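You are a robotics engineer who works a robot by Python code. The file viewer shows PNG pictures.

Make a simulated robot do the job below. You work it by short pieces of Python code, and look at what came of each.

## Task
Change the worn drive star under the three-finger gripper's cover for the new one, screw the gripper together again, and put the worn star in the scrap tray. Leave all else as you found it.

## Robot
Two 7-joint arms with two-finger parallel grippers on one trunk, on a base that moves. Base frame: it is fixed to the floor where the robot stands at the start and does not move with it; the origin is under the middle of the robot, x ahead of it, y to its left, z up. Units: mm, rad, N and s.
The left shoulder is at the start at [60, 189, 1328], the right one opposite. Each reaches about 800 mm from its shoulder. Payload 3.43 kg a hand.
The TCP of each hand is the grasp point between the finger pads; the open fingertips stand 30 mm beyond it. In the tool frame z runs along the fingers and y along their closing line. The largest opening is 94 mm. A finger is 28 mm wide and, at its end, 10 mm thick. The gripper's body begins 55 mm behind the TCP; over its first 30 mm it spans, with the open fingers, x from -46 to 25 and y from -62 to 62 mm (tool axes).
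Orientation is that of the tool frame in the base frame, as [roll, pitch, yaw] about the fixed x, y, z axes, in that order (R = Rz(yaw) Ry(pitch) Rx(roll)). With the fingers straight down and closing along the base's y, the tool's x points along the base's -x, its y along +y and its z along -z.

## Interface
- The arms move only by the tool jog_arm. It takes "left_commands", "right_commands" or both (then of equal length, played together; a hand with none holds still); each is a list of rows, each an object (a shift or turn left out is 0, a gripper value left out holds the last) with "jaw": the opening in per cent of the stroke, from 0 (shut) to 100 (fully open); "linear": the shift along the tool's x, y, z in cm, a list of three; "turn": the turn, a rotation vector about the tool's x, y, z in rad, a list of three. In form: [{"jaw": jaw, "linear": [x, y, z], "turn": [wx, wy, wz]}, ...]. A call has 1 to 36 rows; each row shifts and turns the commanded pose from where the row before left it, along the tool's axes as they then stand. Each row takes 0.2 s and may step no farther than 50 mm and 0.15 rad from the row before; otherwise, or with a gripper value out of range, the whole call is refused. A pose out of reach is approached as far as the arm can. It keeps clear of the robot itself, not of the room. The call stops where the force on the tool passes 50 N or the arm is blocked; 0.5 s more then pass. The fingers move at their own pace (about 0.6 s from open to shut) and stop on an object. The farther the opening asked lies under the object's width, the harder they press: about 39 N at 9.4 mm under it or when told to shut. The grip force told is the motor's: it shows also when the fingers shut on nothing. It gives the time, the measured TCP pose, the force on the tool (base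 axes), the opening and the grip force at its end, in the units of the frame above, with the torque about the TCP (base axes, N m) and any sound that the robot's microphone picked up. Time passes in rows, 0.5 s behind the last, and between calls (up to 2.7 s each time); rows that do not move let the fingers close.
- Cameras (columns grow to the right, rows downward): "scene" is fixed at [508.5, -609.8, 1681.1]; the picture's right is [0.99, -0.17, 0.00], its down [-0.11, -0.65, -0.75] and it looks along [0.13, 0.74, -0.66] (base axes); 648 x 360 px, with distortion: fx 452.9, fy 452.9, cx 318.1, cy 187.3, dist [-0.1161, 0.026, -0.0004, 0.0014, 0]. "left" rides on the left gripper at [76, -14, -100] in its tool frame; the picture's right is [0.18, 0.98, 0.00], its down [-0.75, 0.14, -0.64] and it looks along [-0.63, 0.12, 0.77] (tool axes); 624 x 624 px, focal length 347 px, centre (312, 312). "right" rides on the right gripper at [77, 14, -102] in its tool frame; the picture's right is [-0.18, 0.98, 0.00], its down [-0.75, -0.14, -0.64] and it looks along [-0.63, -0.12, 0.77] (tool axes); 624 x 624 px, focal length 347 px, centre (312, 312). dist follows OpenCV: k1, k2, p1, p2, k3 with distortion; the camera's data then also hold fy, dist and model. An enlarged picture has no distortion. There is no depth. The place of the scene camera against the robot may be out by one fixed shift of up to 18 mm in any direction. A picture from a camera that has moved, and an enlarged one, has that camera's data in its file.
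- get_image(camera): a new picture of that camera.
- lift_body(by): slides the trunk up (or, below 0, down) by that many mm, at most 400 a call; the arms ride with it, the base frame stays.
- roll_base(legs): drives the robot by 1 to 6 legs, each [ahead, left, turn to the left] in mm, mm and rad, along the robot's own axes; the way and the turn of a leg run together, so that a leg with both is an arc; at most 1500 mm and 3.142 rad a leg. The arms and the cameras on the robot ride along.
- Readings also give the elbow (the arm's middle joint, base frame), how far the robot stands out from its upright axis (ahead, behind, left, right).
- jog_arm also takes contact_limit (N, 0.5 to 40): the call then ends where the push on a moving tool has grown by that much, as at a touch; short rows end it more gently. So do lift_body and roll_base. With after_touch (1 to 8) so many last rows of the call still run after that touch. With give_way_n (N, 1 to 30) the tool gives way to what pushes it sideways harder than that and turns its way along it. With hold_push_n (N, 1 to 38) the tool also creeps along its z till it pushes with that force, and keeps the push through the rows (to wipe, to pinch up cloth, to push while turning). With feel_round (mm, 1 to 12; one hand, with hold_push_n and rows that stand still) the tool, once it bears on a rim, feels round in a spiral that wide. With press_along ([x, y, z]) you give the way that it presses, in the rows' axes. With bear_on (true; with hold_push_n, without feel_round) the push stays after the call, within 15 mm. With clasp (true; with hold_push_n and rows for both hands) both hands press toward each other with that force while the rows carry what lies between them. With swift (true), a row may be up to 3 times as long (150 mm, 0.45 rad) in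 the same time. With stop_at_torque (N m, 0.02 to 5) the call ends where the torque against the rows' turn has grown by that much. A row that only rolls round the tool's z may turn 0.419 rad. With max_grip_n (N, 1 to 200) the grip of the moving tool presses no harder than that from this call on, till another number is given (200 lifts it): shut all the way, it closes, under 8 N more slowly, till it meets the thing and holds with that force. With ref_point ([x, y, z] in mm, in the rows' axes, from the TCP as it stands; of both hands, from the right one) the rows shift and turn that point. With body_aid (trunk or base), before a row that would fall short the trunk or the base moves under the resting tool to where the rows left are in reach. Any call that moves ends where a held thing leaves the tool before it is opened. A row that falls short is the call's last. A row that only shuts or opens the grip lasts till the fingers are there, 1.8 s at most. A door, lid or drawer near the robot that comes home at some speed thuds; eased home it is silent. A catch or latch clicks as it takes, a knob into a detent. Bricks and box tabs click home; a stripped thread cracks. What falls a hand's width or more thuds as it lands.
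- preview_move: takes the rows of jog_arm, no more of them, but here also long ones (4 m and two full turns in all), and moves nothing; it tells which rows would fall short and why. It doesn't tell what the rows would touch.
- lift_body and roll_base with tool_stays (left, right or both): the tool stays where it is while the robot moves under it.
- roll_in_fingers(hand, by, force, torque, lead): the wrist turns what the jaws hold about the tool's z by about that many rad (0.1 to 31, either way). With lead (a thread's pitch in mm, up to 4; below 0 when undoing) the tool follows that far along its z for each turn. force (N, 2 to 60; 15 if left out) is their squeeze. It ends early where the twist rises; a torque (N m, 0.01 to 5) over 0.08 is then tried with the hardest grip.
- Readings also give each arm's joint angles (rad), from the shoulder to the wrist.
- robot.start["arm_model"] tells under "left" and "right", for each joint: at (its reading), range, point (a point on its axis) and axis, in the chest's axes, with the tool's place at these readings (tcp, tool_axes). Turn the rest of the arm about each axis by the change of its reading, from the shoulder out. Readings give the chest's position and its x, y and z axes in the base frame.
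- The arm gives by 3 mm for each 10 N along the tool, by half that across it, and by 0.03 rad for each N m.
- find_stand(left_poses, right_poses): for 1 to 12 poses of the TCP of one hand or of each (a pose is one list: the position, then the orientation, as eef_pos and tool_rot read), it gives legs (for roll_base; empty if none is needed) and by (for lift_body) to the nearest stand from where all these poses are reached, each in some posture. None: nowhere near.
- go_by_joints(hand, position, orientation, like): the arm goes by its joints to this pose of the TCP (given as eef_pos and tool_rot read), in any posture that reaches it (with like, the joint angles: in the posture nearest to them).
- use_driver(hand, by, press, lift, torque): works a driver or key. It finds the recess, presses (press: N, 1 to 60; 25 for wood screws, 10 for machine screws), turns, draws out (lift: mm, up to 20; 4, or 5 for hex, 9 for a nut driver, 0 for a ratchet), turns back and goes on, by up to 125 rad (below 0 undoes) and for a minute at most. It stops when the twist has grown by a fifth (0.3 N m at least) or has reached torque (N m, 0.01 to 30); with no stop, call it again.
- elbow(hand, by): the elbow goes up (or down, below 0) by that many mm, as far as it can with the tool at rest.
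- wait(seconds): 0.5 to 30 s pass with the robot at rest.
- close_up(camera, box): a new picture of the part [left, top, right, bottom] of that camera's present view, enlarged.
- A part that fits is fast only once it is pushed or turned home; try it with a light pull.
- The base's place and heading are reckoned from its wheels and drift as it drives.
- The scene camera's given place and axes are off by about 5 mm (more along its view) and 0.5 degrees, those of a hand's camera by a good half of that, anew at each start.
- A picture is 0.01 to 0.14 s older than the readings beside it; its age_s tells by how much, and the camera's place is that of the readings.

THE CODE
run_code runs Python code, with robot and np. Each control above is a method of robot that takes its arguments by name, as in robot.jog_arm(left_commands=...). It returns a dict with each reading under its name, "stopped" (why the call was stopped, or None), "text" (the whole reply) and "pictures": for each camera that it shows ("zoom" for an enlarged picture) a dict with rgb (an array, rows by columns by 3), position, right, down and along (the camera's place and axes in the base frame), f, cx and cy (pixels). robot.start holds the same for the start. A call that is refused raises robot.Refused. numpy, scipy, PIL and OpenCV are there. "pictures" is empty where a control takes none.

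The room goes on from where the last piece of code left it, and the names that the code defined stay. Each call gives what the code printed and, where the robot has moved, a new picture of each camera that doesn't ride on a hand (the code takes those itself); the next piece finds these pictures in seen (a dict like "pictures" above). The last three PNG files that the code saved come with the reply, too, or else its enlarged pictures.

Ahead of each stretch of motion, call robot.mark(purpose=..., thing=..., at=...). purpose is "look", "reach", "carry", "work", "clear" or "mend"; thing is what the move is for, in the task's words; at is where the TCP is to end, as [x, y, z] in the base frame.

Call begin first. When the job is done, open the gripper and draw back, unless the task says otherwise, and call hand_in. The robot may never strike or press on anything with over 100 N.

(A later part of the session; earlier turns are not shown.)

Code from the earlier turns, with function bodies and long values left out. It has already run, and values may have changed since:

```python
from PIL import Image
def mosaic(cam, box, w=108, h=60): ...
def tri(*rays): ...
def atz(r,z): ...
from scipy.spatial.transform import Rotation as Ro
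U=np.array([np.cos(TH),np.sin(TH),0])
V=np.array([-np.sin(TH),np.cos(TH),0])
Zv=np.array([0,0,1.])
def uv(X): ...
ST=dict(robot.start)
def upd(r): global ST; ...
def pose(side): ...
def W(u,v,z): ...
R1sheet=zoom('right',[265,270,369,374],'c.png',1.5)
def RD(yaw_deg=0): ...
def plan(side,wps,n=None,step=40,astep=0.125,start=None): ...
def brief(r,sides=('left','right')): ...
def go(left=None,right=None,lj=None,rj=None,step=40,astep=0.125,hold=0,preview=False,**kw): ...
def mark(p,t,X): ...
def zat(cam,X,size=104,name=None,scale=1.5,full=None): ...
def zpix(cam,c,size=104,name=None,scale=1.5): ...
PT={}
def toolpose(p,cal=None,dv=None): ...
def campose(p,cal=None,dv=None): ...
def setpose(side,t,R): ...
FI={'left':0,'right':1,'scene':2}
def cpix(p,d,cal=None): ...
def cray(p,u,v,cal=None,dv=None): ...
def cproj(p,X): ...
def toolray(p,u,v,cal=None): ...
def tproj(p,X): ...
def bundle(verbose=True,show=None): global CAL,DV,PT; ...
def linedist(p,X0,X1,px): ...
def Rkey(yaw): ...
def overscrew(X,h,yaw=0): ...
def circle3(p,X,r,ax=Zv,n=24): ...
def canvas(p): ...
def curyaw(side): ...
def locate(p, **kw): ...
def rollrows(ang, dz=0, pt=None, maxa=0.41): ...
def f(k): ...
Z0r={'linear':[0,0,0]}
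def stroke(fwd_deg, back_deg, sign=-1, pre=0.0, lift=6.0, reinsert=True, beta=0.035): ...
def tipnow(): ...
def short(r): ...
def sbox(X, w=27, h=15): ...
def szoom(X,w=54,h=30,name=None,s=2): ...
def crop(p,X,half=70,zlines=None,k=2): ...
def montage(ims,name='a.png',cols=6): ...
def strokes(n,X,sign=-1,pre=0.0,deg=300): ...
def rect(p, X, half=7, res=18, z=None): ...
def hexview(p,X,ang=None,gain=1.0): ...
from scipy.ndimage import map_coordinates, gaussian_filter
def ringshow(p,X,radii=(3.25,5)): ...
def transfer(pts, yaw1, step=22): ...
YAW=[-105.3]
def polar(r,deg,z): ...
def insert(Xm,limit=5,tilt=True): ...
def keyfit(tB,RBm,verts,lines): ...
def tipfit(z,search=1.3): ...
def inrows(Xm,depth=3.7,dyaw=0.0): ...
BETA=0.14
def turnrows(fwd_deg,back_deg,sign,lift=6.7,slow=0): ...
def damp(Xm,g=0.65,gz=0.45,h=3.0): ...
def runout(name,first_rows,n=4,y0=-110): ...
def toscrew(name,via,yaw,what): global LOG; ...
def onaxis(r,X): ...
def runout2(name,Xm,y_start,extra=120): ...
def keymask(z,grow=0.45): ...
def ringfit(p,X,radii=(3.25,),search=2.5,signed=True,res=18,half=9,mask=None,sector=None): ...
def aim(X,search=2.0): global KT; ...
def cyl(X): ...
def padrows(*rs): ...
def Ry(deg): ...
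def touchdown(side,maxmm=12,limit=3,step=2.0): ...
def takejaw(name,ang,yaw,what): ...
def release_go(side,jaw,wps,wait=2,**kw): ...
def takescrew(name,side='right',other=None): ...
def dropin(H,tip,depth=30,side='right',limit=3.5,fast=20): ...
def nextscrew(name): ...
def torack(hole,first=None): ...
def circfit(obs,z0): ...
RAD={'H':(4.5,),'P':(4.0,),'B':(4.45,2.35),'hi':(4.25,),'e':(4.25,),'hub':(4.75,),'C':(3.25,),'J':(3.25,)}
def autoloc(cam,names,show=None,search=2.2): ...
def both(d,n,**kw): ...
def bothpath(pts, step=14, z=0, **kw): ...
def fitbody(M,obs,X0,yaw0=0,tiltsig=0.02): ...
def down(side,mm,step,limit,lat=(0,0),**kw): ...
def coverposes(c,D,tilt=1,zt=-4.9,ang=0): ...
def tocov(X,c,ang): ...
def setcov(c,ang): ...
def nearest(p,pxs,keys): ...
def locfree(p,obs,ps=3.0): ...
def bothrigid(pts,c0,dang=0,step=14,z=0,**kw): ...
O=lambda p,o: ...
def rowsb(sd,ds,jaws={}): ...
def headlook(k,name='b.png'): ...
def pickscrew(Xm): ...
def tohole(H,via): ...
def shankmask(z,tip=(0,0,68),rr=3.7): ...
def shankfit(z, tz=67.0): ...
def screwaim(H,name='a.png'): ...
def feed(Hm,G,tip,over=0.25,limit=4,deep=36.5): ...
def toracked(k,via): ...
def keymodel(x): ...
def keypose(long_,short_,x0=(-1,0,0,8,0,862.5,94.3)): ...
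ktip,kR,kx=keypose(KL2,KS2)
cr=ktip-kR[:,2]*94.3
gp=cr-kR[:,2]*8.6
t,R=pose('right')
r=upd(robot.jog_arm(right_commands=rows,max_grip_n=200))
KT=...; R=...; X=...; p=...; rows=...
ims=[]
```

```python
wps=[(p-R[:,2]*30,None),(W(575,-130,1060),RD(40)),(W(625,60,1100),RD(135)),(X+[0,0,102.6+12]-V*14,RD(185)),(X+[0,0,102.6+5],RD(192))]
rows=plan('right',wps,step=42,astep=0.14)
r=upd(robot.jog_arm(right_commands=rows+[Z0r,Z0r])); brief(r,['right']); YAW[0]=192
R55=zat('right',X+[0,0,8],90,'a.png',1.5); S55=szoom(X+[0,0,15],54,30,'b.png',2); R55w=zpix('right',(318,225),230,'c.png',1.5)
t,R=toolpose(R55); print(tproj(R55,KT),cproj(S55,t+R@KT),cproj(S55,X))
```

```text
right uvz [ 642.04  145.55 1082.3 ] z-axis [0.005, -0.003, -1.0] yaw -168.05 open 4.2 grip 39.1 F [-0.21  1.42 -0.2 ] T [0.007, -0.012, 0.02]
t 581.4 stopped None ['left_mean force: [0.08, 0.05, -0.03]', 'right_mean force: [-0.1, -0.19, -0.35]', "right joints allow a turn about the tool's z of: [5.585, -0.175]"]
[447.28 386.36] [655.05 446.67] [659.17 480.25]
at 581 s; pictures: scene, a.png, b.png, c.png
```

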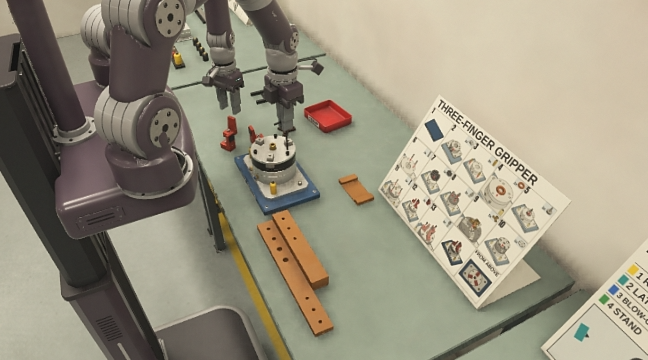

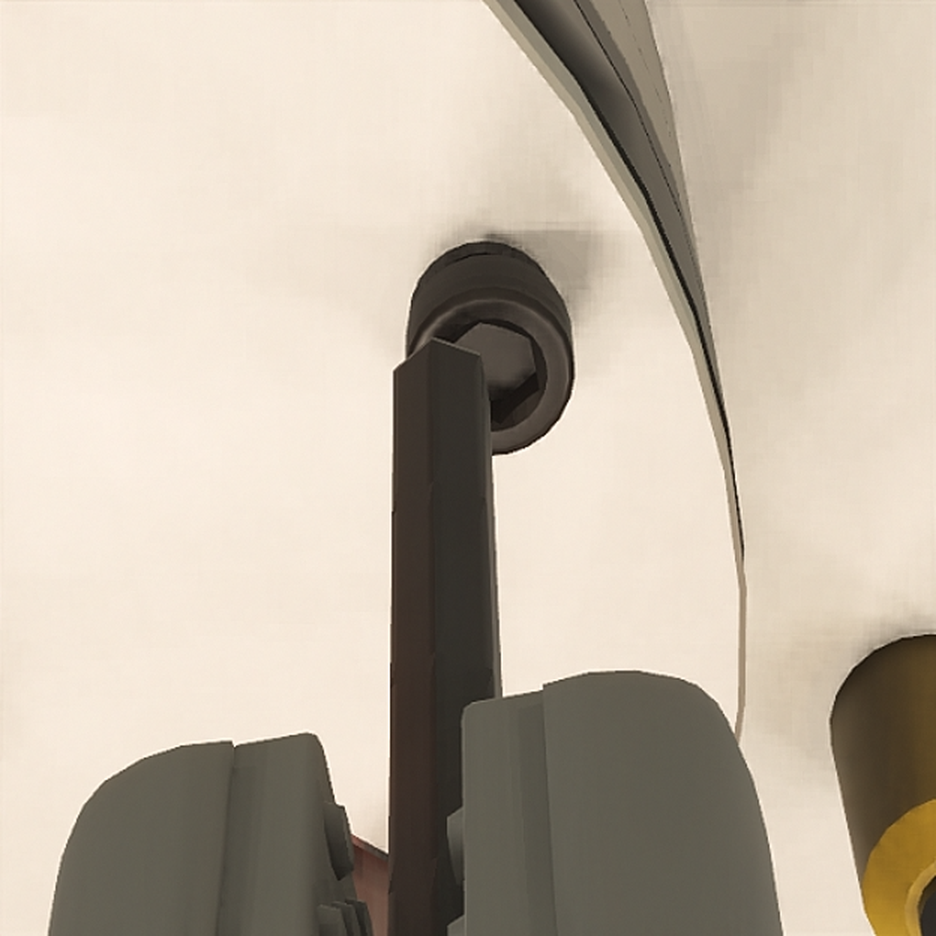

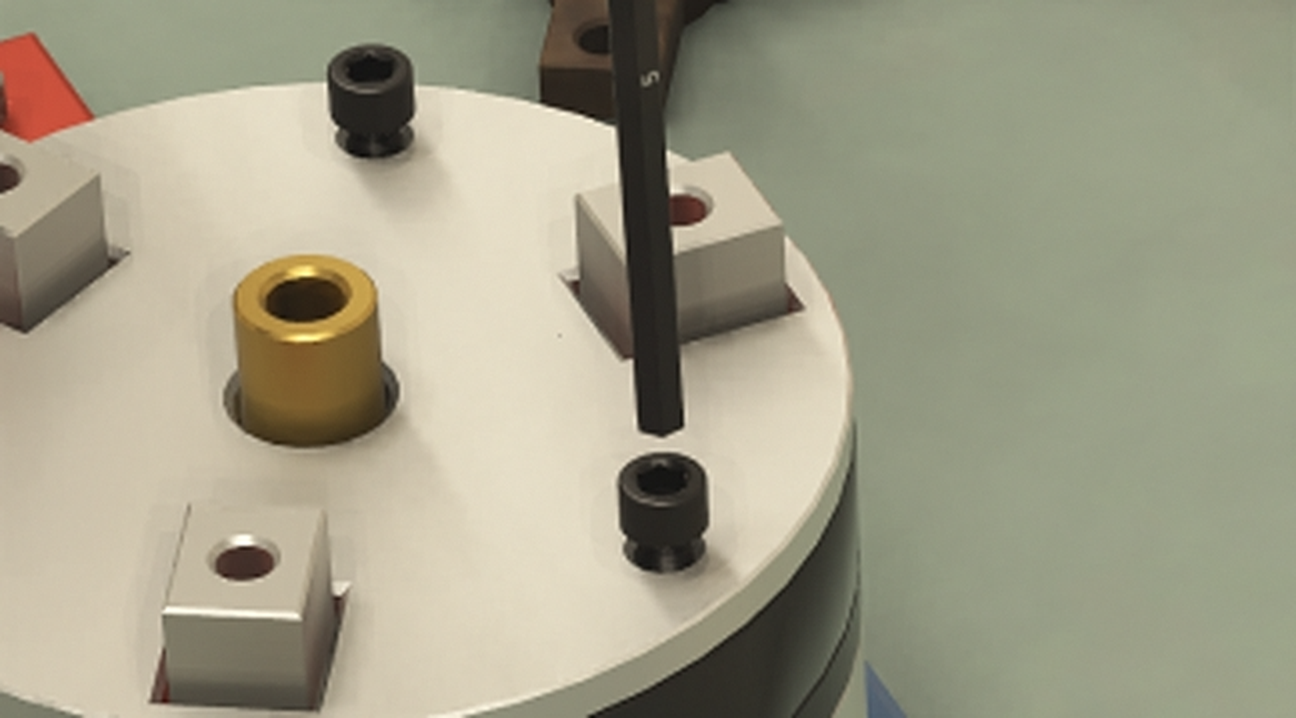

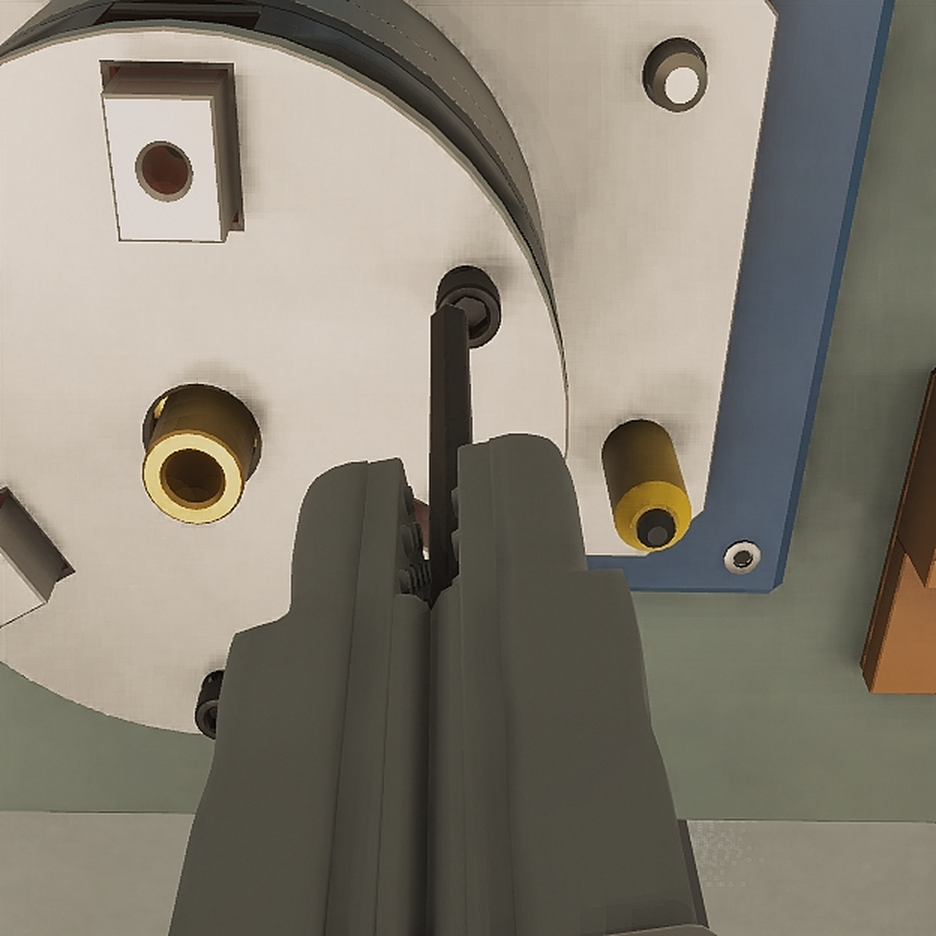

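```python
RAD['hub']=(4.75,7.3)
tB,RBm=autoloc('right',['P0','hub','Bnr'],show='c.png')
hv_=lambda a:2.89*np.array([np.cos(np.radians(a)),np.sin(np.radians(a)),0])
verts=[(R55,hv_(0),np.array((435,338)),2),(R55,hv_(-60),np.array((394,371)),2),(R55,hv_(60),np.array((480,357)),2),(S55,hv_(120),np.array((661,437)),2),(S55,hv_(180),np.array((638,431)),3),(S55,hv_(60),np.array((683,428)),3)]
KTOP=np.array([0,0,30.])
x=keyfit(tB,RBm,verts,[(S55,np.array((634,20)),2),(S55,np.array((647,220)),2),(R55,np.array((445,680)),3)])
KT=x[:3].copy(); KTOP=np.array([x[3],x[4],30.])
LOG=[]; Xm=aim(X); montage(LOG+[hexview(R55,Xm)],'a.png'); print('scene socket',uv(atz(cray(S55,663,476),977)-X), tri(cray(S55,663,476),cray(R55,*cproj(R55,Xm)))[0][2])
```

```text
right autoloc dv [ 0.06  0.41 -0.19] res [0.21 0.37 0.05]
key [ 0.93 -0.1  99.75  0.62 -0.07] res [-0.22 -1.04  0.28  0.02  0.66  0.82 -0.75  0.41  0.21 -0.13  0.11  0.24 -0.18 -0.09  0.1   0.18]
  aim: socket [0.1  0.24 0.  ] sc 0.56 tip off [1.18 3.   5.68] KT [ 0.93 -0.25 99.75] sk 0.72 tilt [0.003, -0.003]
scene socket [0.58 0.33 0.1 ] 977.2442969426913
at 581 s; pictures: c.png, a.png
```

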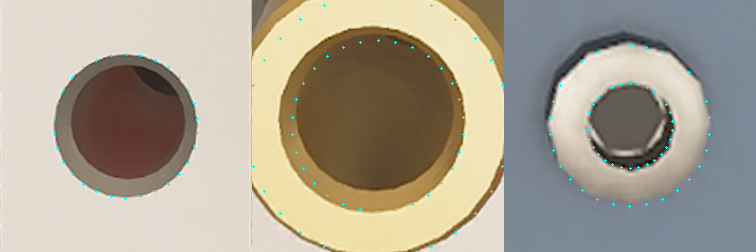

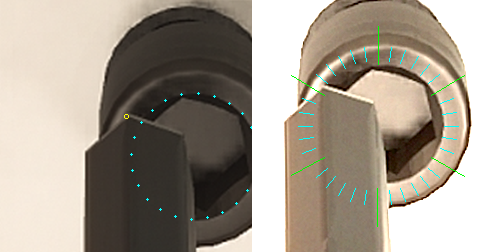

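```python
RAD['hub']=(5.1,)
mark('work','cover screw',X+[0,0,97])
r=upd(robot.jog_arm(right_commands=inrows(Xm+U*0.2,4.8)+[Z0r])); short(r)
S56=szoom(X,54,30,None,2); R56=zat('right',X,80)
montage([crop(S56,X,63,zlines=range(0,10,2)),crop(R56,X,126,k=1)],'a.png'); print(tipnow()-uv(Xm))
```

```text
t 582.4 tip [640.89 143.37 973.65] yaw -168.0 meanF [ 0.16 -0.34  2.33] T -0.02 open 4.2 None
[-0.89 -0.53 -3.25]
at 582 s; pictures: scene, a.png
```

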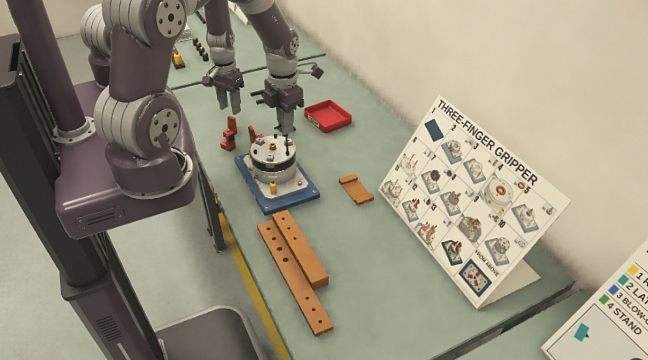

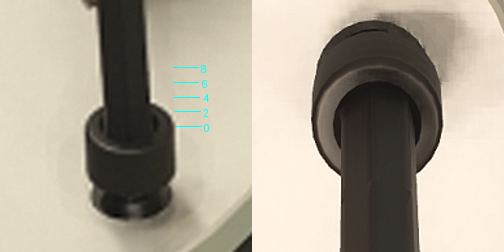

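```python
rows=[{'linear':[0,0,0.12]}]+turnrows(300,300,+1,lift=8.4,slow=0)
r=upd(robot.jog_arm(right_commands=rows+[Z0r],stop_at_torque=0.3)); short(r)
LOG=[]; Xm=aim(X-[0,0,0.8]); s=szoom(X,54,30,None,2)
montage([crop(s,PT['C1'],63,zlines=range(0,6,1))]+LOG,'a.png')
```

```text
t 589.5 tip [641.61 143.24 978.44] yaw -167.9 meanF [-0.32 -0.01 -0.4 ] T -0.01 open 4.2 None
  aim: socket [-0.18  0.03  0.  ] sc 0.64 tip off [-0.24 -0.76  2.36] KT [ 1.03 -0.05 99.75] sk 0.53 tilt [-0.001, 0.0]
at 589 s; pictures: scene, a.png
```

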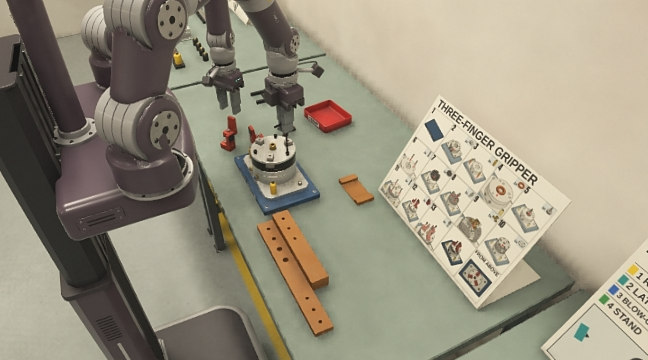

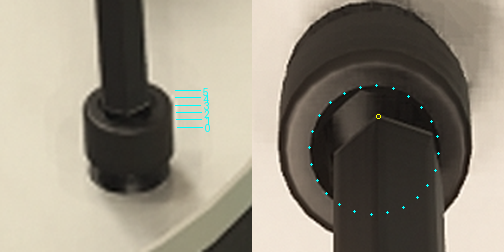

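```python
def headz(X,s=None,lo=-1.5,hi=6):
    # height of a screw head over X, from its far outline in the fixed camera
    s=s or szoom(X,27,15,None,1); a=gaussian_filter(np.log(s['rgb'].astype(float).mean(2)+12),1.0); q=dict(s); q['s']=1
    I=lambda P:map_coordinates(a,[P[...,1]-.5,P[...,0]-.5],order=1,mode='nearest')
    o,_=campose(s); d=(X-o)*[1,1,0]; d/=np.linalg.norm(d); e=np.cross(Zv,d)
    ang=np.radians(np.r_[np.arange(38,85,5),-np.arange(38,85,5)]); P=np.array([cproj(q,X+4.9*(np.cos(t)*d+np.sin(t)*e)-[0,0,0.35]) for t in ang]); P2=np.array([cproj(q,X+5.3*(np.cos(t)*d+np.sin(t)*e)-[0,0,0.35]) for t in ang])
    n=(P2-P)/np.linalg.norm(P2-P,axis=1)[:,None]; c=cproj(q,X); ez=cproj(q,X+[0,0,1])-c; ee=cproj(q,X+e)-c
    H,E=np.meshgrid(np.arange(lo,hi,0.03),np.arange(-1,1.01,0.05),indexing='ij'); O=H[...,None,None]*ez+E[...,None,None]*ee
    sc=(I(P+O+1.5*n)-I(P+O-1.5*n)).mean(-1); i=np.unravel_index(sc.argmax(),sc.shape); return round(float(H[i]),2),round(float(E[i]),2),round(float(sc.max()),2)
TZ={k:W(*uv(PT[k])[:2],973.15) for k in('C0','C1','C2')}
print({k:headz(TZ[k]) for k in TZ})
def tstroke(Xm,fwd=300,back=300,depth=4.6,tq=0.3,lift=7.9):
    rows=inrows(Xm,depth)+turnrows(fwd,back,+1,lift=lift)+[Z0r]
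    r=upd(robot.jog_arm(right_commands=rows[:36],stop_at_torque=tq)); short(r); return r
h=3.05; ims=[]; LOG=[]
for i in range(3):
    r=tstroke(damp(Xm))
    if r['stopped']: break
    h-=0.83; hz=headz(TZ['C1']); print('h',round(h,2),hz); Xm=aim(TZ['C1']+[0,0,h]); ims.append(crop(szoom(X),TZ['C1'],63,zlines=range(0,6,1)))
montage(ims+LOG,'a.png',cols=3)
```

```text
{'C0': (3.9, 0.05, 0.79), 'C1': (3.06, -0.05, 0.85), 'C2': (3.99, 0.0, 0.55)}
t 597.0 tip [641.52 143.64 978.85] yaw -167.6 meanF [ 0.43 -0.65  0.4 ] T 0.03 open 4.2 None
h 2.22 (2.19, -0.05, 0.84)
  aim: socket [-0.32 -0.25  0.  ] sc 0.58 tip off [-0.4   0.65  2.9 ] KT [ 1.08 -0.1  99.75] sk 0.47 tilt [0.001, 0.001]
t 604.6 tip [643.61 143.06 975.15] yaw -168.0 meanF [ 0.76  0.09 -0.4 ] T 0.02 open 4.2 None
h 1.39 (1.38, -0.05, 0.87)
  aim: socket [ 0.73 -1.23  0.  ] sc 0.48 tip off [1.48 1.8  1.07] KT [ 2.38 -0.5  99.75] sk 0.58 tilt [0.001, -0.0]
t 612.2 tip [643.29 141.99 976.64] yaw -167.9 meanF [ 0.42  0.71 -0.3 ] T 0.0 open 4.2 None
h 0.56 (0.57, -0.05, 0.86)
  aim: socket [ 0.66 -0.67  0.  ] sc 0.63 tip off [-0.41 -1.28  3.03] KT [ 1.68 -0.1  99.75] sk 0.59 tilt [-0.002, -0.004]
at 612 s; pictures: scene, a.png
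```

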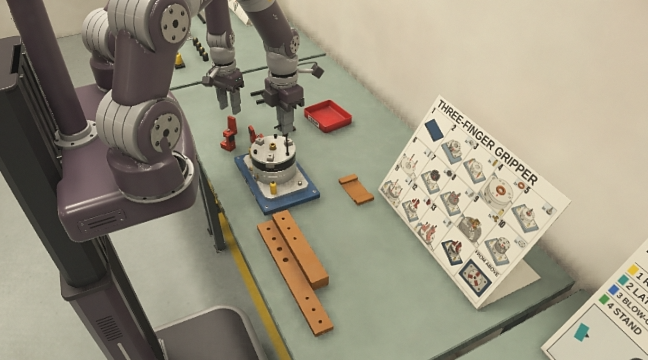

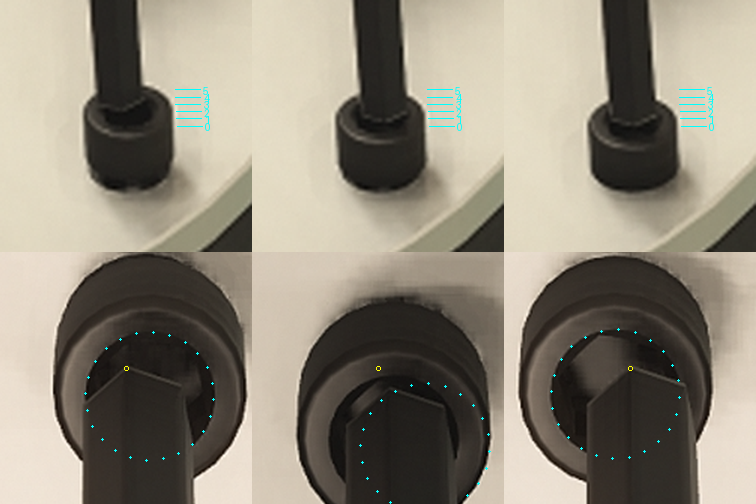

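```python
def laststroke(Xm,fast,slow_deg=140,tq=0.3,depth=4.6,rate=0.12):
    rows=inrows(Xm,depth)+(rollrows(np.radians(fast),fast/360) if fast>0 else [])+rollrows(np.radians(slow_deg),0.15,maxa=rate)
    r=upd(robot.jog_arm(right_commands=rows[:36],stop_at_torque=tq)); short(r); print([l for l in r['text'].split('\n') if 'sound' in l.lower() or 'heard' in l.lower()]); return r
r=laststroke(damp(Xm),130)
print(headz(TZ['C1'])); print(r['text'])
montage([crop(szoom(X),TZ['C1'],63,zlines=range(0,6,1)),crop(zat('right',TZ['C1'],80),TZ['C1'],126,k=1)],'a.png')
```

```text
t 618.7 tip [643.26 143.89 968.45] yaw -77.6 meanF [-1.56  1.08  4.9 ] T 0.11 open 4.3 None
[]
(-0.09, -0.1, 0.86)
t: 618.7
left_eef_pos: [429.8, 598.0, 976.2]
left_tool_rot: [-3.138, -0.003, -2.333]
left_contact_force: [0.6, 0.2, 0.1]
left_wrist_torque: [0.02, -0.03, 0.02]
left_opening: 41.9
left_finger_force: 0.1
left_joint angles: [0.541, 0.946, 0.079, 2.114, 0.405, 0.005, -0.424]
left_elbow: [404.8, 568.4, 1451.6]
right_eef_pos: [577.7, 317.3, 1068.2]
right_tool_rot: [3.14, -0.004, 2.073]
right_contact_force: [-1.8, 0.6, 4.9]
right_wrist_torque: [0.0, 0.06, 0.11]
right_opening: 4.3
right_finger_force: 39.1
right_joint angles: [-0.602, 0.457, 0.681, 1.436, 0.003, 0.562, 1.953]
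right_elbow: [464.6, 176.4, 1484.5]
right joints allow a turn about the tool's z of: [1.047, -4.887]
trunk travel left (down, up): [-880.0, 110.0]
robot x, y, heading: [208.0, 164.6, 0.286]
stands out: [449.0, 253.0, 413.0, 278.0]
chest position: [210.9, 165.3, 1306.2]
chest axes: [[0.9589, 0.2836, -0.0012], [-0.2836, 0.9589, -0.0015], [0.0007, 0.0018, 1.0]]
at 619 s; pictures: scene, a.png
```

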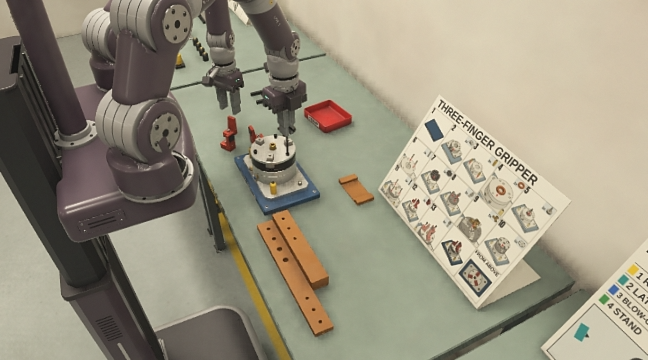

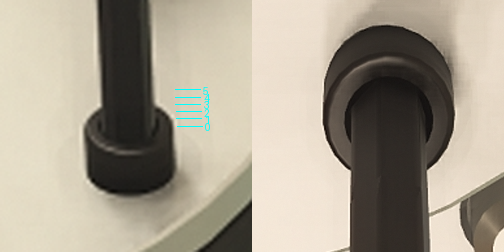

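```python
r=upd(robot.jog_arm(right_commands=rollrows(np.radians(40),0,maxa=0.05),stop_at_torque=0.24)); short(r)
print(headz(TZ['C1'])); print([l for l in r['text'].split('\n') if 'right_w' in l or 'stop' in l or 'sound' in l])
```

```text
t 621.8 tip [642.93 143.1  969.45] yaw -117.3 meanF [1.6  2.24 4.8 ] T 0.23 open 4.3 None
(-0.12, -0.1, 0.88)
['right_wrist_torque: [0.01, 0.03, 0.23]']
at 622 s; pictures: scene, 684_zoom.png
```

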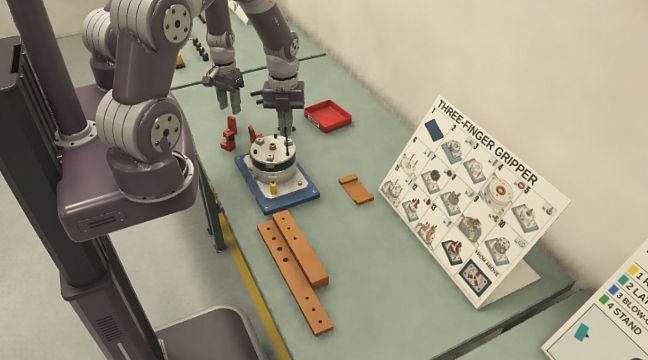

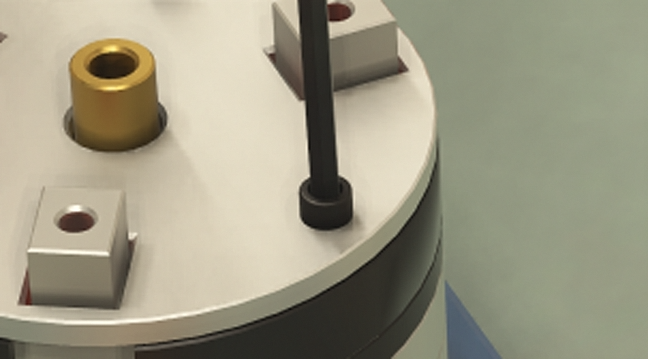

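```python
mosaic('scene',[372,90,588,330],108,60) if False else None
ims=[]
for box in([410,210,518,270],[440,245,548,305],[380,160,488,220],[460,165,568,225]):
    z=robot.close_up(camera='scene',box=box)['pictures']['zoom']; ims.append(Image.fromarray(z['rgb']))
montage(ims,'a.png',cols=2)
Image.fromarray(R1sheet['rgb']).resize((1100,1100),Image.LANCZOS).save('b.png')
```

```text
at 622 s; pictures: a.png, b.png
```

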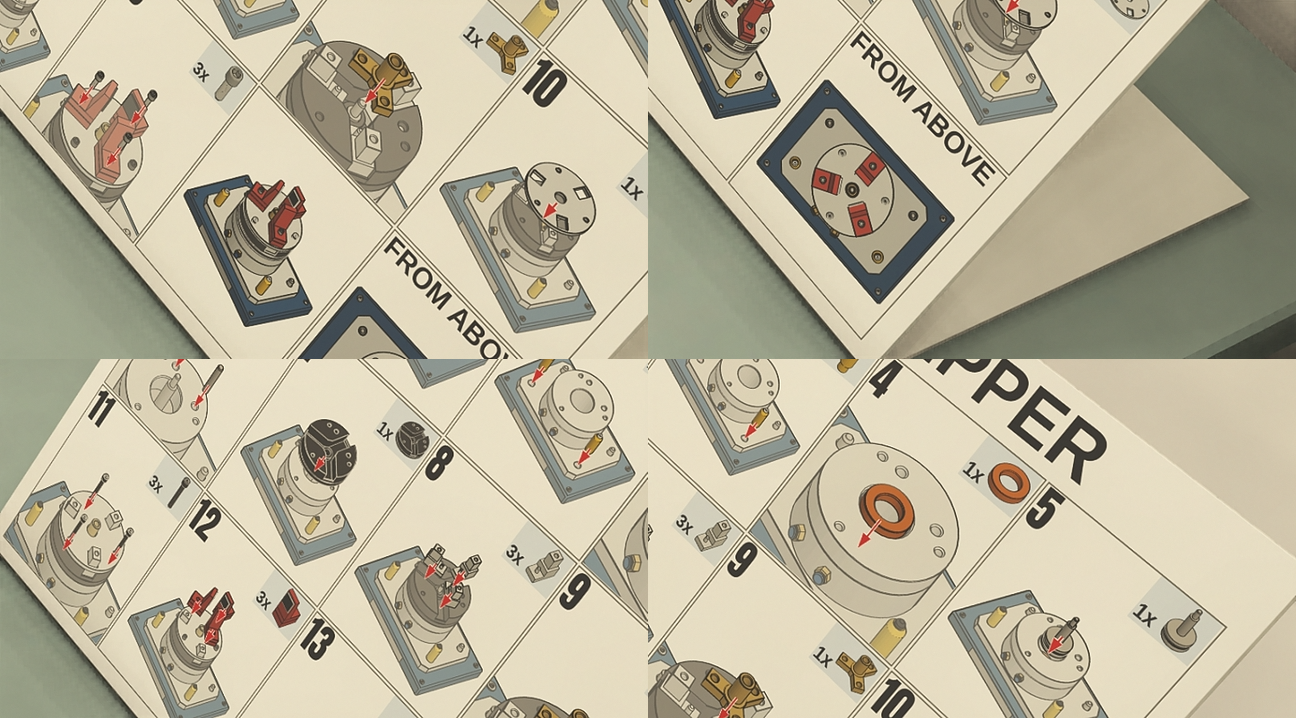

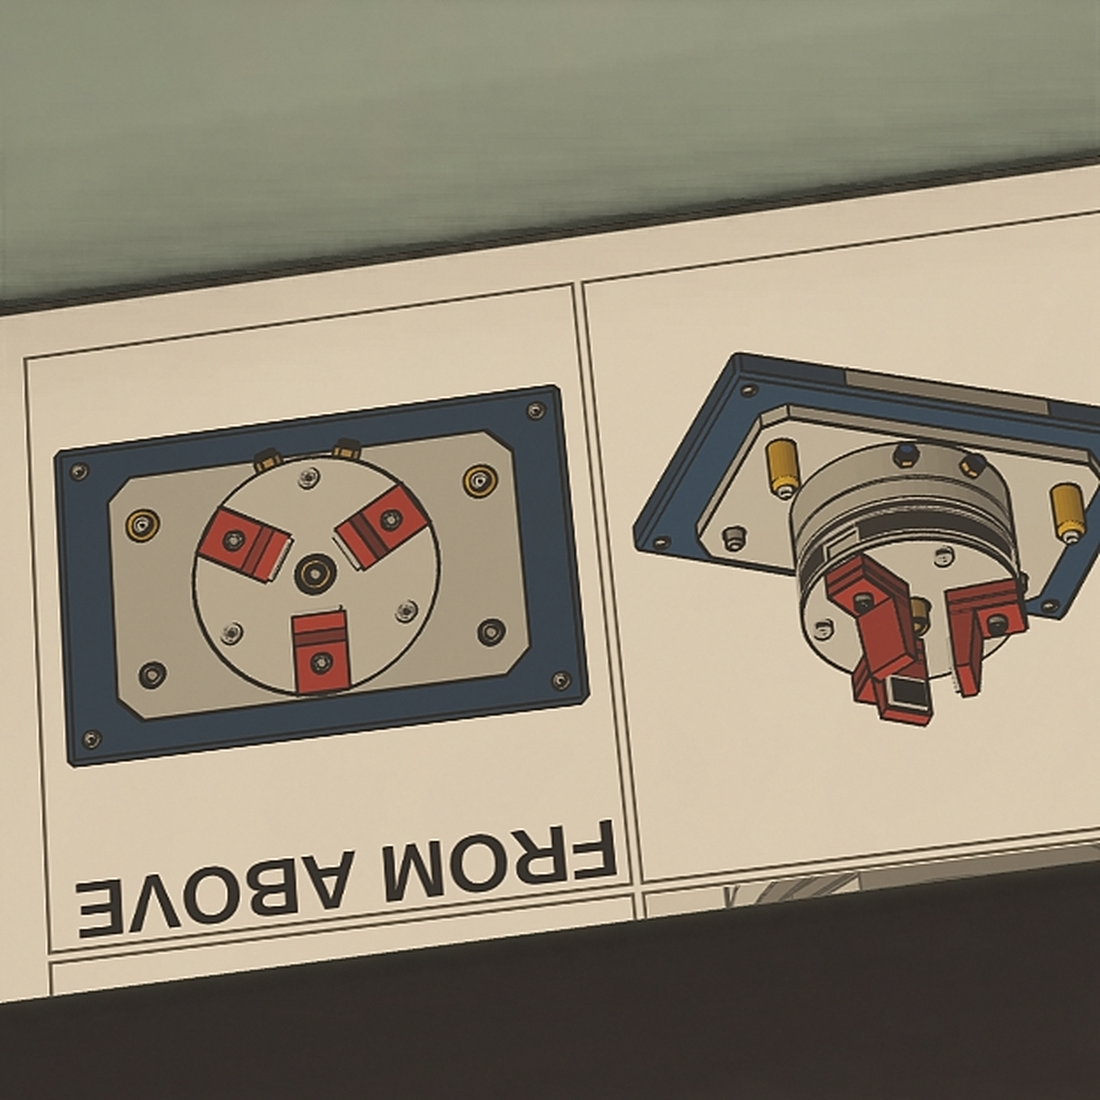

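```python
rows=[{'linear':[0,0,-0.1],'turn':[0,0,-BETA-0.03]},{'linear':[0,0,-0.69]},Z0r]+rollrows(-np.radians(120))+[Z0r,Z0r]
r=upd(robot.jog_arm(right_commands=rows)); short(r)
def aim2(X,name=None):
    global KT
    z=zat('right',X,80)
    dk,sk=tipfit(z,search=0.8); KT=KT+dk*(1 if sk>0.45 else 0.3)
    Xm,sc=ringfit(z,X,radii=(3.25,),search=1.8,mask=keymask(z))
    t,R=toolpose(z); setpose('right',t,R)
    print('  aim: socket',uv(Xm-X)[:2],'sc',round(sc,2),'tip off',uv(t+R@KT-Xm),'KT',KT,'sk',round(sk,2))
    im,d=canvas(z); q=tproj(z,KT+[2.89,0,0]); d.ellipse([q[0]-2,q[1]-2,q[0]+2,q[1]+2],outline='yellow')
    for a in circle3(z,Xm,3.25): d.ellipse([a[0]-1,a[1]-1,a[0]+1,a[1]+1],fill='cyan')
    LOG.append(im.crop((int(q[0]-126),int(q[1]-116),int(q[0]+126),int(q[1]+136))))
    return Xm,z
LOG=[]; Xm,z=aim2(TZ['C1']); montage(LOG+[hexview(z,Xm)],'a.png')
```

```text
t 624.3 tip [641.48 141.93 974.95] yaw 11.9 meanF [ 0.35  0.1  -0.18] T -0.02 open 4.2 None
  aim: socket [1.14 1.7 ] sc 0.43 tip off [-1.61 -2.13  2.81] KT [ 1.83  0.15 99.75] sk 0.54
at 624 s; pictures: scene, a.png
```

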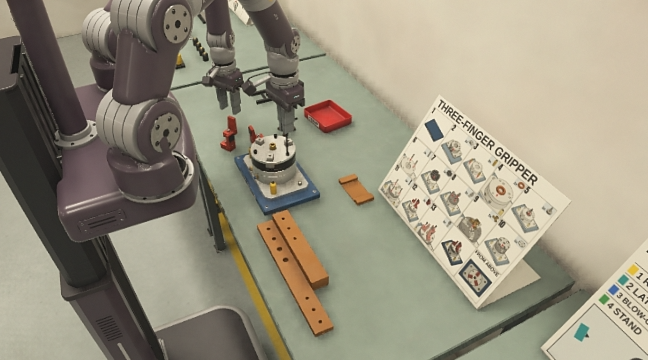

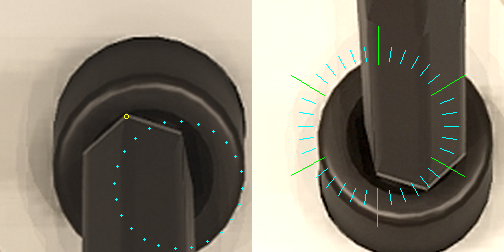

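```python
def headfit(z,X,red=False,search=2.6,hh=5.8,R0=4.93):
    a=z['rgb'].astype(float); a=((a[...,0]-a[...,1])/(a.sum(2)/3+15)) if red else np.log(a.mean(2)+12); a=gaussian_filter(a,1.0); q=dict(z); q['s']=1
    ok=1-keymask(z,0.7)/255.
    I=lambda im,P:map_coordinates(im,[P[...,1]-.5,P[...,0]-.5],order=1,mode='nearest')
    o,_=campose(z); d=(o-X)*[1,1,0]; d/=np.linalg.norm(d); e=np.cross(Zv,d); P=[];n=[]
    for t in np.radians(np.arange(0,360,6)):
        w=np.cos(t)*d+np.sin(t)*e; dz=-hh if np.cos(t)>0 else -0.3
        p1=cproj(q,X+R0*w+[0,0,dz]); p2=cproj(q,X+(R0+.3)*w+[0,0,dz]); P.append(p1); n.append((p2-p1)/np.linalg.norm(p2-p1))
    P=np.array(P);n=np.array(n); c=cproj(q,X); eu=cproj(q,X+U)-c; ev=cproj(q,X+V)-c
    g_=np.arange(-search,search+.01,0.06); du,dv=np.meshgrid(g_,g_,indexing='ij'); O=du[...,None,None]*eu+dv[...,None,None]*ev
    gr=I(a,P+O+3*n)-I(a,P+O-3*n); w=I(ok,P+O)>0.9; s=(w*np.sign(gr)*np.sqrt(np.abs(gr))).sum(-1)/(w.sum(-1)+10)
    i=np.unravel_index(s.argmax(),s.shape); return X+du[i]*U+dv[i]*V,float(s.max())
def aim2(X,red=False):
    global KT
    z=zat('right',X,80)
    dk,sk=tipfit(z,search=0.8); KT=KT+dk*(1 if sk>0.45 else 0.3)
    Xm,sc=headfit(z,X,red)
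    t,R=toolpose(z); setpose('right',t,R)
    print('  aim: head',uv(Xm-X)[:2],'sc',round(sc,2),'tip off',uv(t+R@KT-Xm),'KT',KT,'sk',round(sk,2))
    im,d=canvas(z); q=tproj(z,KT+[2.89,0,0]); d.ellipse([q[0]-2,q[1]-2,q[0]+2,q[1]+2],outline='yellow')
    for a in circle3(z,Xm,3.25)+circle3(z,Xm,4.9): d.ellipse([a[0]-1,a[1]-1,a[0]+1,a[1]+1],fill='cyan')
    LOG.append(im.crop((int(q[0]-126),int(q[1]-106),int(q[0]+126),int(q[1]+146))))
    return Xm,z
LOG=[]; Xm,z=aim2(TZ['C1']); montage(LOG+[hexview(z,Xm)],'a.png')
```

```text
aim: head [0.7 0.7] sc 0.88 tip off [-1.14 -0.65  3.32] KT [ 1.83  0.15 99.75] sk 0.54
at 624 s; pictures: a.png
```

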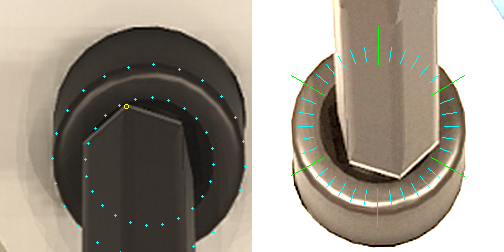

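```python
rows=inrows(damp(Xm,0.8),4.8)+[{'turn':[0,0,0.1]}]*2+rollrows(np.radians(100),0,maxa=0.07)
r=upd(robot.jog_arm(right_commands=rows[:36],stop_at_torque=0.35)); short(r)
print(headz(TZ['C1'])); print([l for l in r['text'].split('\n') if 'right_w' in l or 'stop' in l or 'sound' in l or 'crack' in l])
```

```text
t 630.9 tip [642.41 144.72 968.34] yaw -98.4 meanF [0.31 1.06 5.7 ] T 0.6 open 5.1 None
(-0.12, -0.1, 0.87)
['right_wrist_torque: [-0.22, 0.21, 0.6]']
at 631 s; pictures: scene, 697_zoom.png
```

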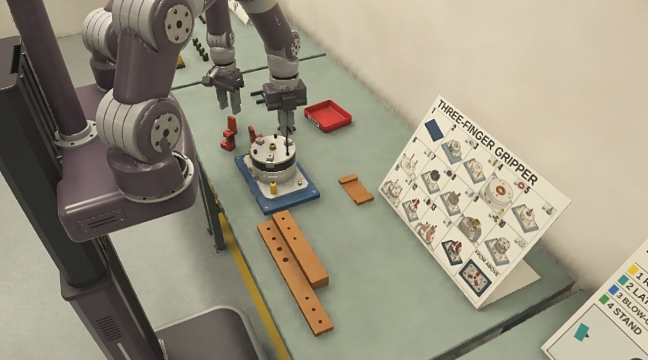

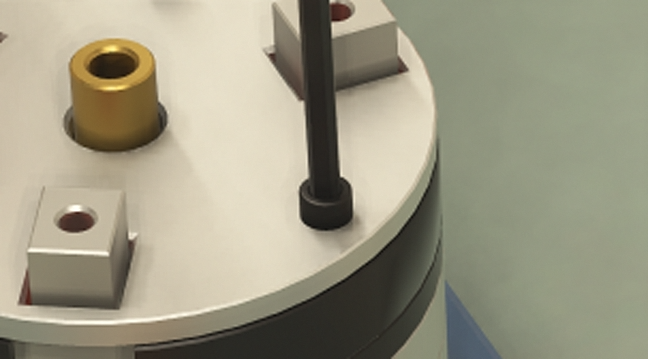

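```python
def leave(back=BETA+0.1): return [{'linear':[0,0,-0.1],'turn':[0,0,-back]},{'linear':[0,0,-0.7]}]
def nextto(X,via,yaw,what,back=BETA+0.06,ycur=None):
    # ease, lift out and move on to hover over X, winding the wrist back
    p,R=pose('right'); y=curyaw('right') if ycur is None else ycur
    first=leave(back); R1=R@Ro.from_rotvec([0,0,-back]).as_matrix(); setpose('right',p-R[:,2]*6.3,R1); YAW[0]=y+np.degrees(back)
    t0=tipnow(); rows=first+transfer([W(t0[0],t0[1],max(t0[2]+4,X[2]+3))]+via+[X+[0,0,3.5]],yaw)
    mark('work',what,X+[0,0,96]); r=upd(robot.jog_arm(right_commands=rows+[Z0r,Z0r],swift=True)); short(r); return r
X=TZ['C2']+[0,0,3.9]
r=nextto(X,[W(641,190,986)],188,'cover screw',back=BETA+0.12)
LOG=[]; Xm,z=aim2(X); montage(LOG+[hexview(z,Xm)],'a.png'); print(headz(TZ['C1']))
s=szoom(W(630,185,975),54,30,'b.png',2); t,R=pose('right'); print(cproj(s,t+R@KT),uv(R[:,2]))
```

```text
t 634.4 tip [643.87 226.67 981.95] yaw -173.5 meanF [-0.08  0.32  0.01] T 0.01 open 4.1 None
  aim: head [ 0.88 -0.08] sc 0.59 tip off [ 0.41 -1.36  5.07] KT [ 1.28  0.05 99.75] sk 0.71
(-0.12, -0.1, 0.82)
[621.41  85.39] [-0. -0. -1.]
at 634 s; pictures: scene, a.png, b.png
```

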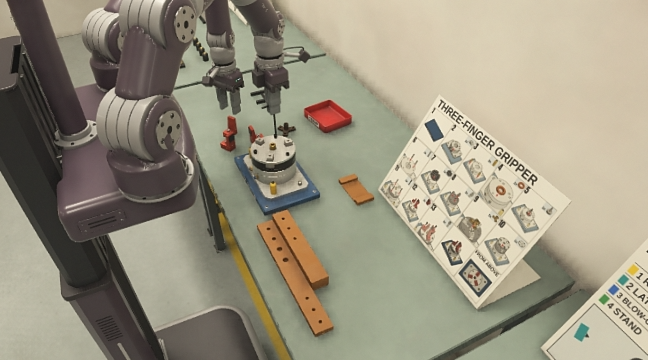

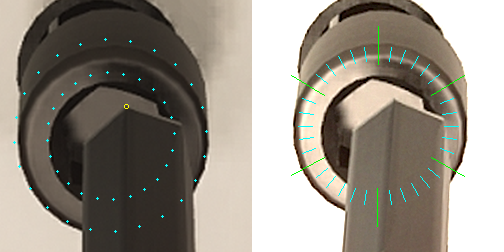

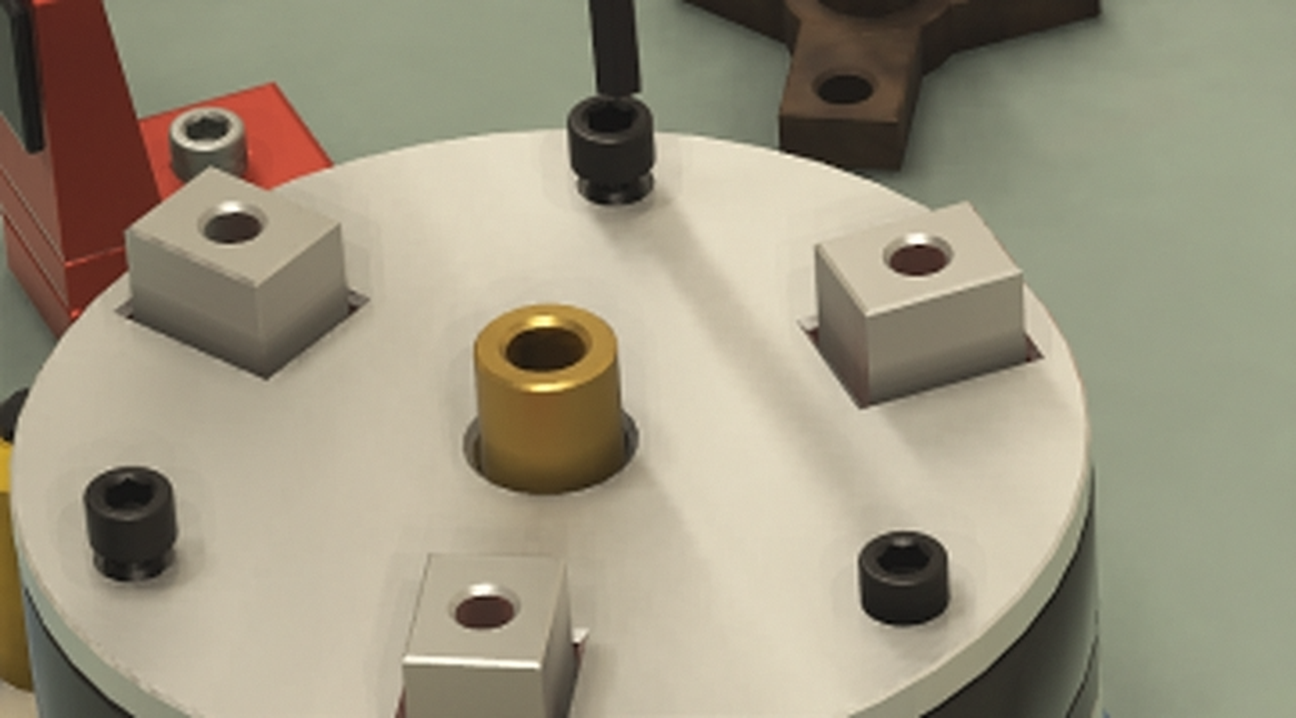

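```python
def headfit2(z,X,raised,red=False,search=2.8,hh=5.8,R0=4.93):
    rgb=z['rgb'].astype(float); L=gaussian_filter(np.log(rgb.mean(2)+12),1.0)
    a=gaussian_filter((rgb[...,0]-rgb[...,1])/(rgb.sum(2)/3+15),1.0) if red else L; q=dict(z); q['s']=1
    ok=1-keymask(z,0.7)/255.
    I=lambda im,P:map_coordinates(im,[P[...,1]-.5,P[...,0]-.5],order=1,mode='nearest')
    o,_=campose(z); d=(o-X)*[1,1,0]; d/=np.linalg.norm(d); e=np.cross(Zv,d)
    c=cproj(q,X); eu=cproj(q,X+U)-c; ev=cproj(q,X+V)-c
    g_=np.arange(-search,search+.01,0.06); du,dv=np.meshgrid(g_,g_,indexing='ij'); O=du[...,None,None]*eu+dv[...,None,None]*ev
    def score(im,rad,angs,dzf,k=3):
        P=[];n=[]
        for t in np.radians(angs):
            w=np.cos(t)*d+np.sin(t)*e; dz=dzf(t); p1=cproj(q,X+rad*w+[0,0,dz]); p2=cproj(q,X+(rad+.3)*w+[0,0,dz]); P.append(p1); n.append((p2-p1)/np.linalg.norm(p2-p1))
        P=np.array(P);n=np.array(n); gr=I(im,P+O+k*n)-I(im,P+O-k*n); w=I(ok,P+O)>0.9
        return (w*np.sign(gr)*np.sqrt(np.abs(gr))).sum(-1)/(w.sum(-1)+10)
    s=score(a,R0,np.arange(60,301,5) if raised else np.arange(0,360,6),lambda t:-hh if np.cos(t)>0 else -0.3)+0.7*score(L,3.25,np.arange(0,360,6),lambda t:0)
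    i=np.unravel_index(s.argmax(),s.shape); return X+du[i]*U+dv[i]*V,float(s.max())
def aim2(X,raised=True,red=False):
    global KT
    z=zat('right',X,80)
    dk,sk=tipfit(z,search=0.8); KT=KT+dk*(1 if sk>0.45 else 0.3)
    Xm,sc=headfit2(z,X,raised,red)
    t,R=toolpose(z); setpose('right',t,R)
    print('  aim: head',uv(Xm-X)[:2],'sc',round(sc,2),'tip off',uv(t+R@KT-Xm),'KT',KT,'sk',round(sk,2))
    im,d=canvas(z); q=tproj(z,KT+[2.89,0,0]); d.ellipse([q[0]-2,q[1]-2,q[0]+2,q[1]+2],outline='yellow')
    for a in circle3(z,Xm,3.25)+circle3(z,Xm,4.9): d.ellipse([a[0]-1,a[1]-1,a[0]+1,a[1]+1],fill='cyan')
    LOG.append(im.crop((int(q[0]-126),int(q[1]-106),int(q[0]+126),int(q[1]+146))))
    return Xm,z
LOG=[]; Xm,z=aim2(X); montage(LOG+[hexview(z,Xm)],'a.png')
```

```text
aim: head [ 0.38 -0.04] sc 1.14 tip off [ 0.8  -1.37  5.16] KT [ 1.28  0.1  99.75] sk 0.7
at 634 s; pictures: a.png
```

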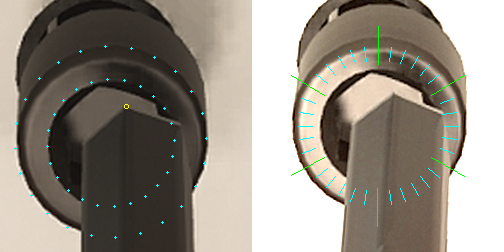

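```python
def rundown(Xt,Xm,h,n=4,red=False,hzf=None):
    global LOG
    ims=[]; hzf=hzf or headz
    for i in range(n):
        r=tstroke(damp(Xm,0.85 if i==0 else 0.65,0.9 if i==0 else 0.45),depth=5.2 if i==0 else 4.6,lift=8.4 if i==0 else 7.9)
        if r['stopped']: break
        hz=hzf(Xt); print('   h expected',round(h-0.83,2),'seen',hz); ok=abs(hz[0]-(h-0.83))<0.3; h=hz[0] if hz[2]>0.3 else h-0.83
        Xm,z=aim2(Xt+[0,0,h],raised=h>1,red=red); ims.append(crop(szoom(Xt),Xt,63,zlines=range(0,6,1)))
        if not ok: print('HALT'); break
    montage(ims+LOG[-len(ims):],'a.png',cols=max(1,len(ims))); return Xm,h
LOG=[]; Xm,h=rundown(TZ['C2'],Xm-U*0.2,3.99)
```

```text
t 643.8 tip [642.89 228.13 978.95] yaw -173.3 meanF [-0.48 -0.59 -0.1 ] T 0.0 open 4.1 None
   h expected 3.16 seen (3.12, 0.0, 0.59)
  aim: head [0.56 0.14] sc 1.1 tip off [0.28 0.33 3.2 ] KT [ 1.38 -0.05 99.75] sk 0.54
t 651.4 tip [643.24 227.55 977.96] yaw -173.3 meanF [ 0.12  0.07 -0.6 ] T 0.0 open 4.1 None
   h expected 2.29 seen (2.25, 0.0, 0.63)
  aim: head [ 0.86 -0.1 ] sc 1.08 tip off [0.23 0.14 2.  ] KT [ 1.38 -0.   99.75] sk 0.53
t 659.1 tip [643.06 227.84 976.75] yaw -173.4 meanF [-0.34 -0.11  0.5 ] T 0.01 open 4.1 None
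   h expected 1.42 seen (1.44, 0.0, 0.68)
  aim: head [ 1.1 -0.4] sc 1.15 tip off [-0.64 -0.21  2.1 ] KT [ 1.43 -0.05 99.75] sk 0.55
t 666.7 tip [642.67 228.71 976.74] yaw -173.1 meanF [ 0.12 -0.66 -0.7 ] T 0.0 open 4.1 None
   h expected 0.61 seen (0.54, 0.0, 0.74)
  aim: head [ 0.62 -0.28] sc 1.19 tip off [-0.1   0.94  3.  ] KT [ 1.38 -0.1  99.75] sk 0.56
at 667 s; pictures: scene, a.png
```

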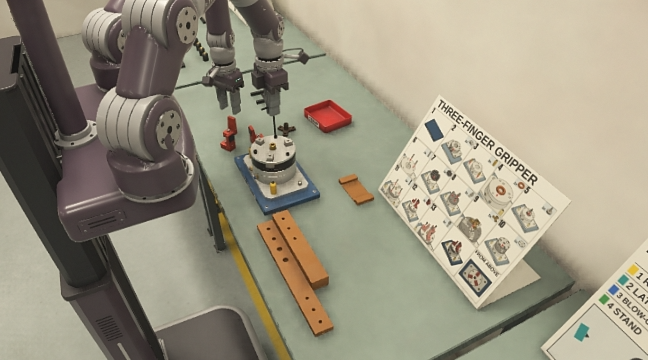

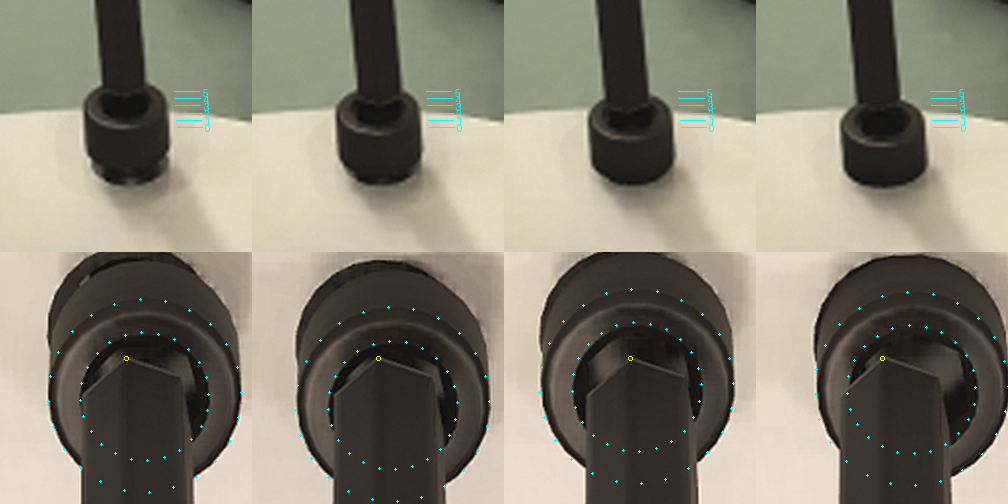

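```python
_hf2=headfit2
def headfit2(z,X,raised,red=False,**kw):
    Y,s=_hf2(z,X,raised,red,**kw); o,_=campose(z); d=(o-X)*[1,1,0]; return Y-(0 if red else 0.45)*d/np.linalg.norm(d),s
def seatstroke(Xm,deg=303,fast=200,tq=0.42):
    rows=inrows(Xm,4.8)+rollrows(np.radians(fast),min(fast/360,0.6))+rollrows(np.radians(deg-fast),0.1,maxa=0.2)+[Z0r]
    r=upd(robot.jog_arm(right_commands=rows,stop_at_torque=tq)); short(r); return r
r=seatstroke(damp(Xm-U*0.45)); print(headz(TZ['C2']))
```

```text
t 671.5 tip [641.02 228.55 969.64] yaw -115.5 meanF [0.36 0.52 4.4 ] T 0.26 open 4.2 None
(-0.06, 0.0, 0.8)
at 672 s; pictures: scene, 729_zoom.png
```

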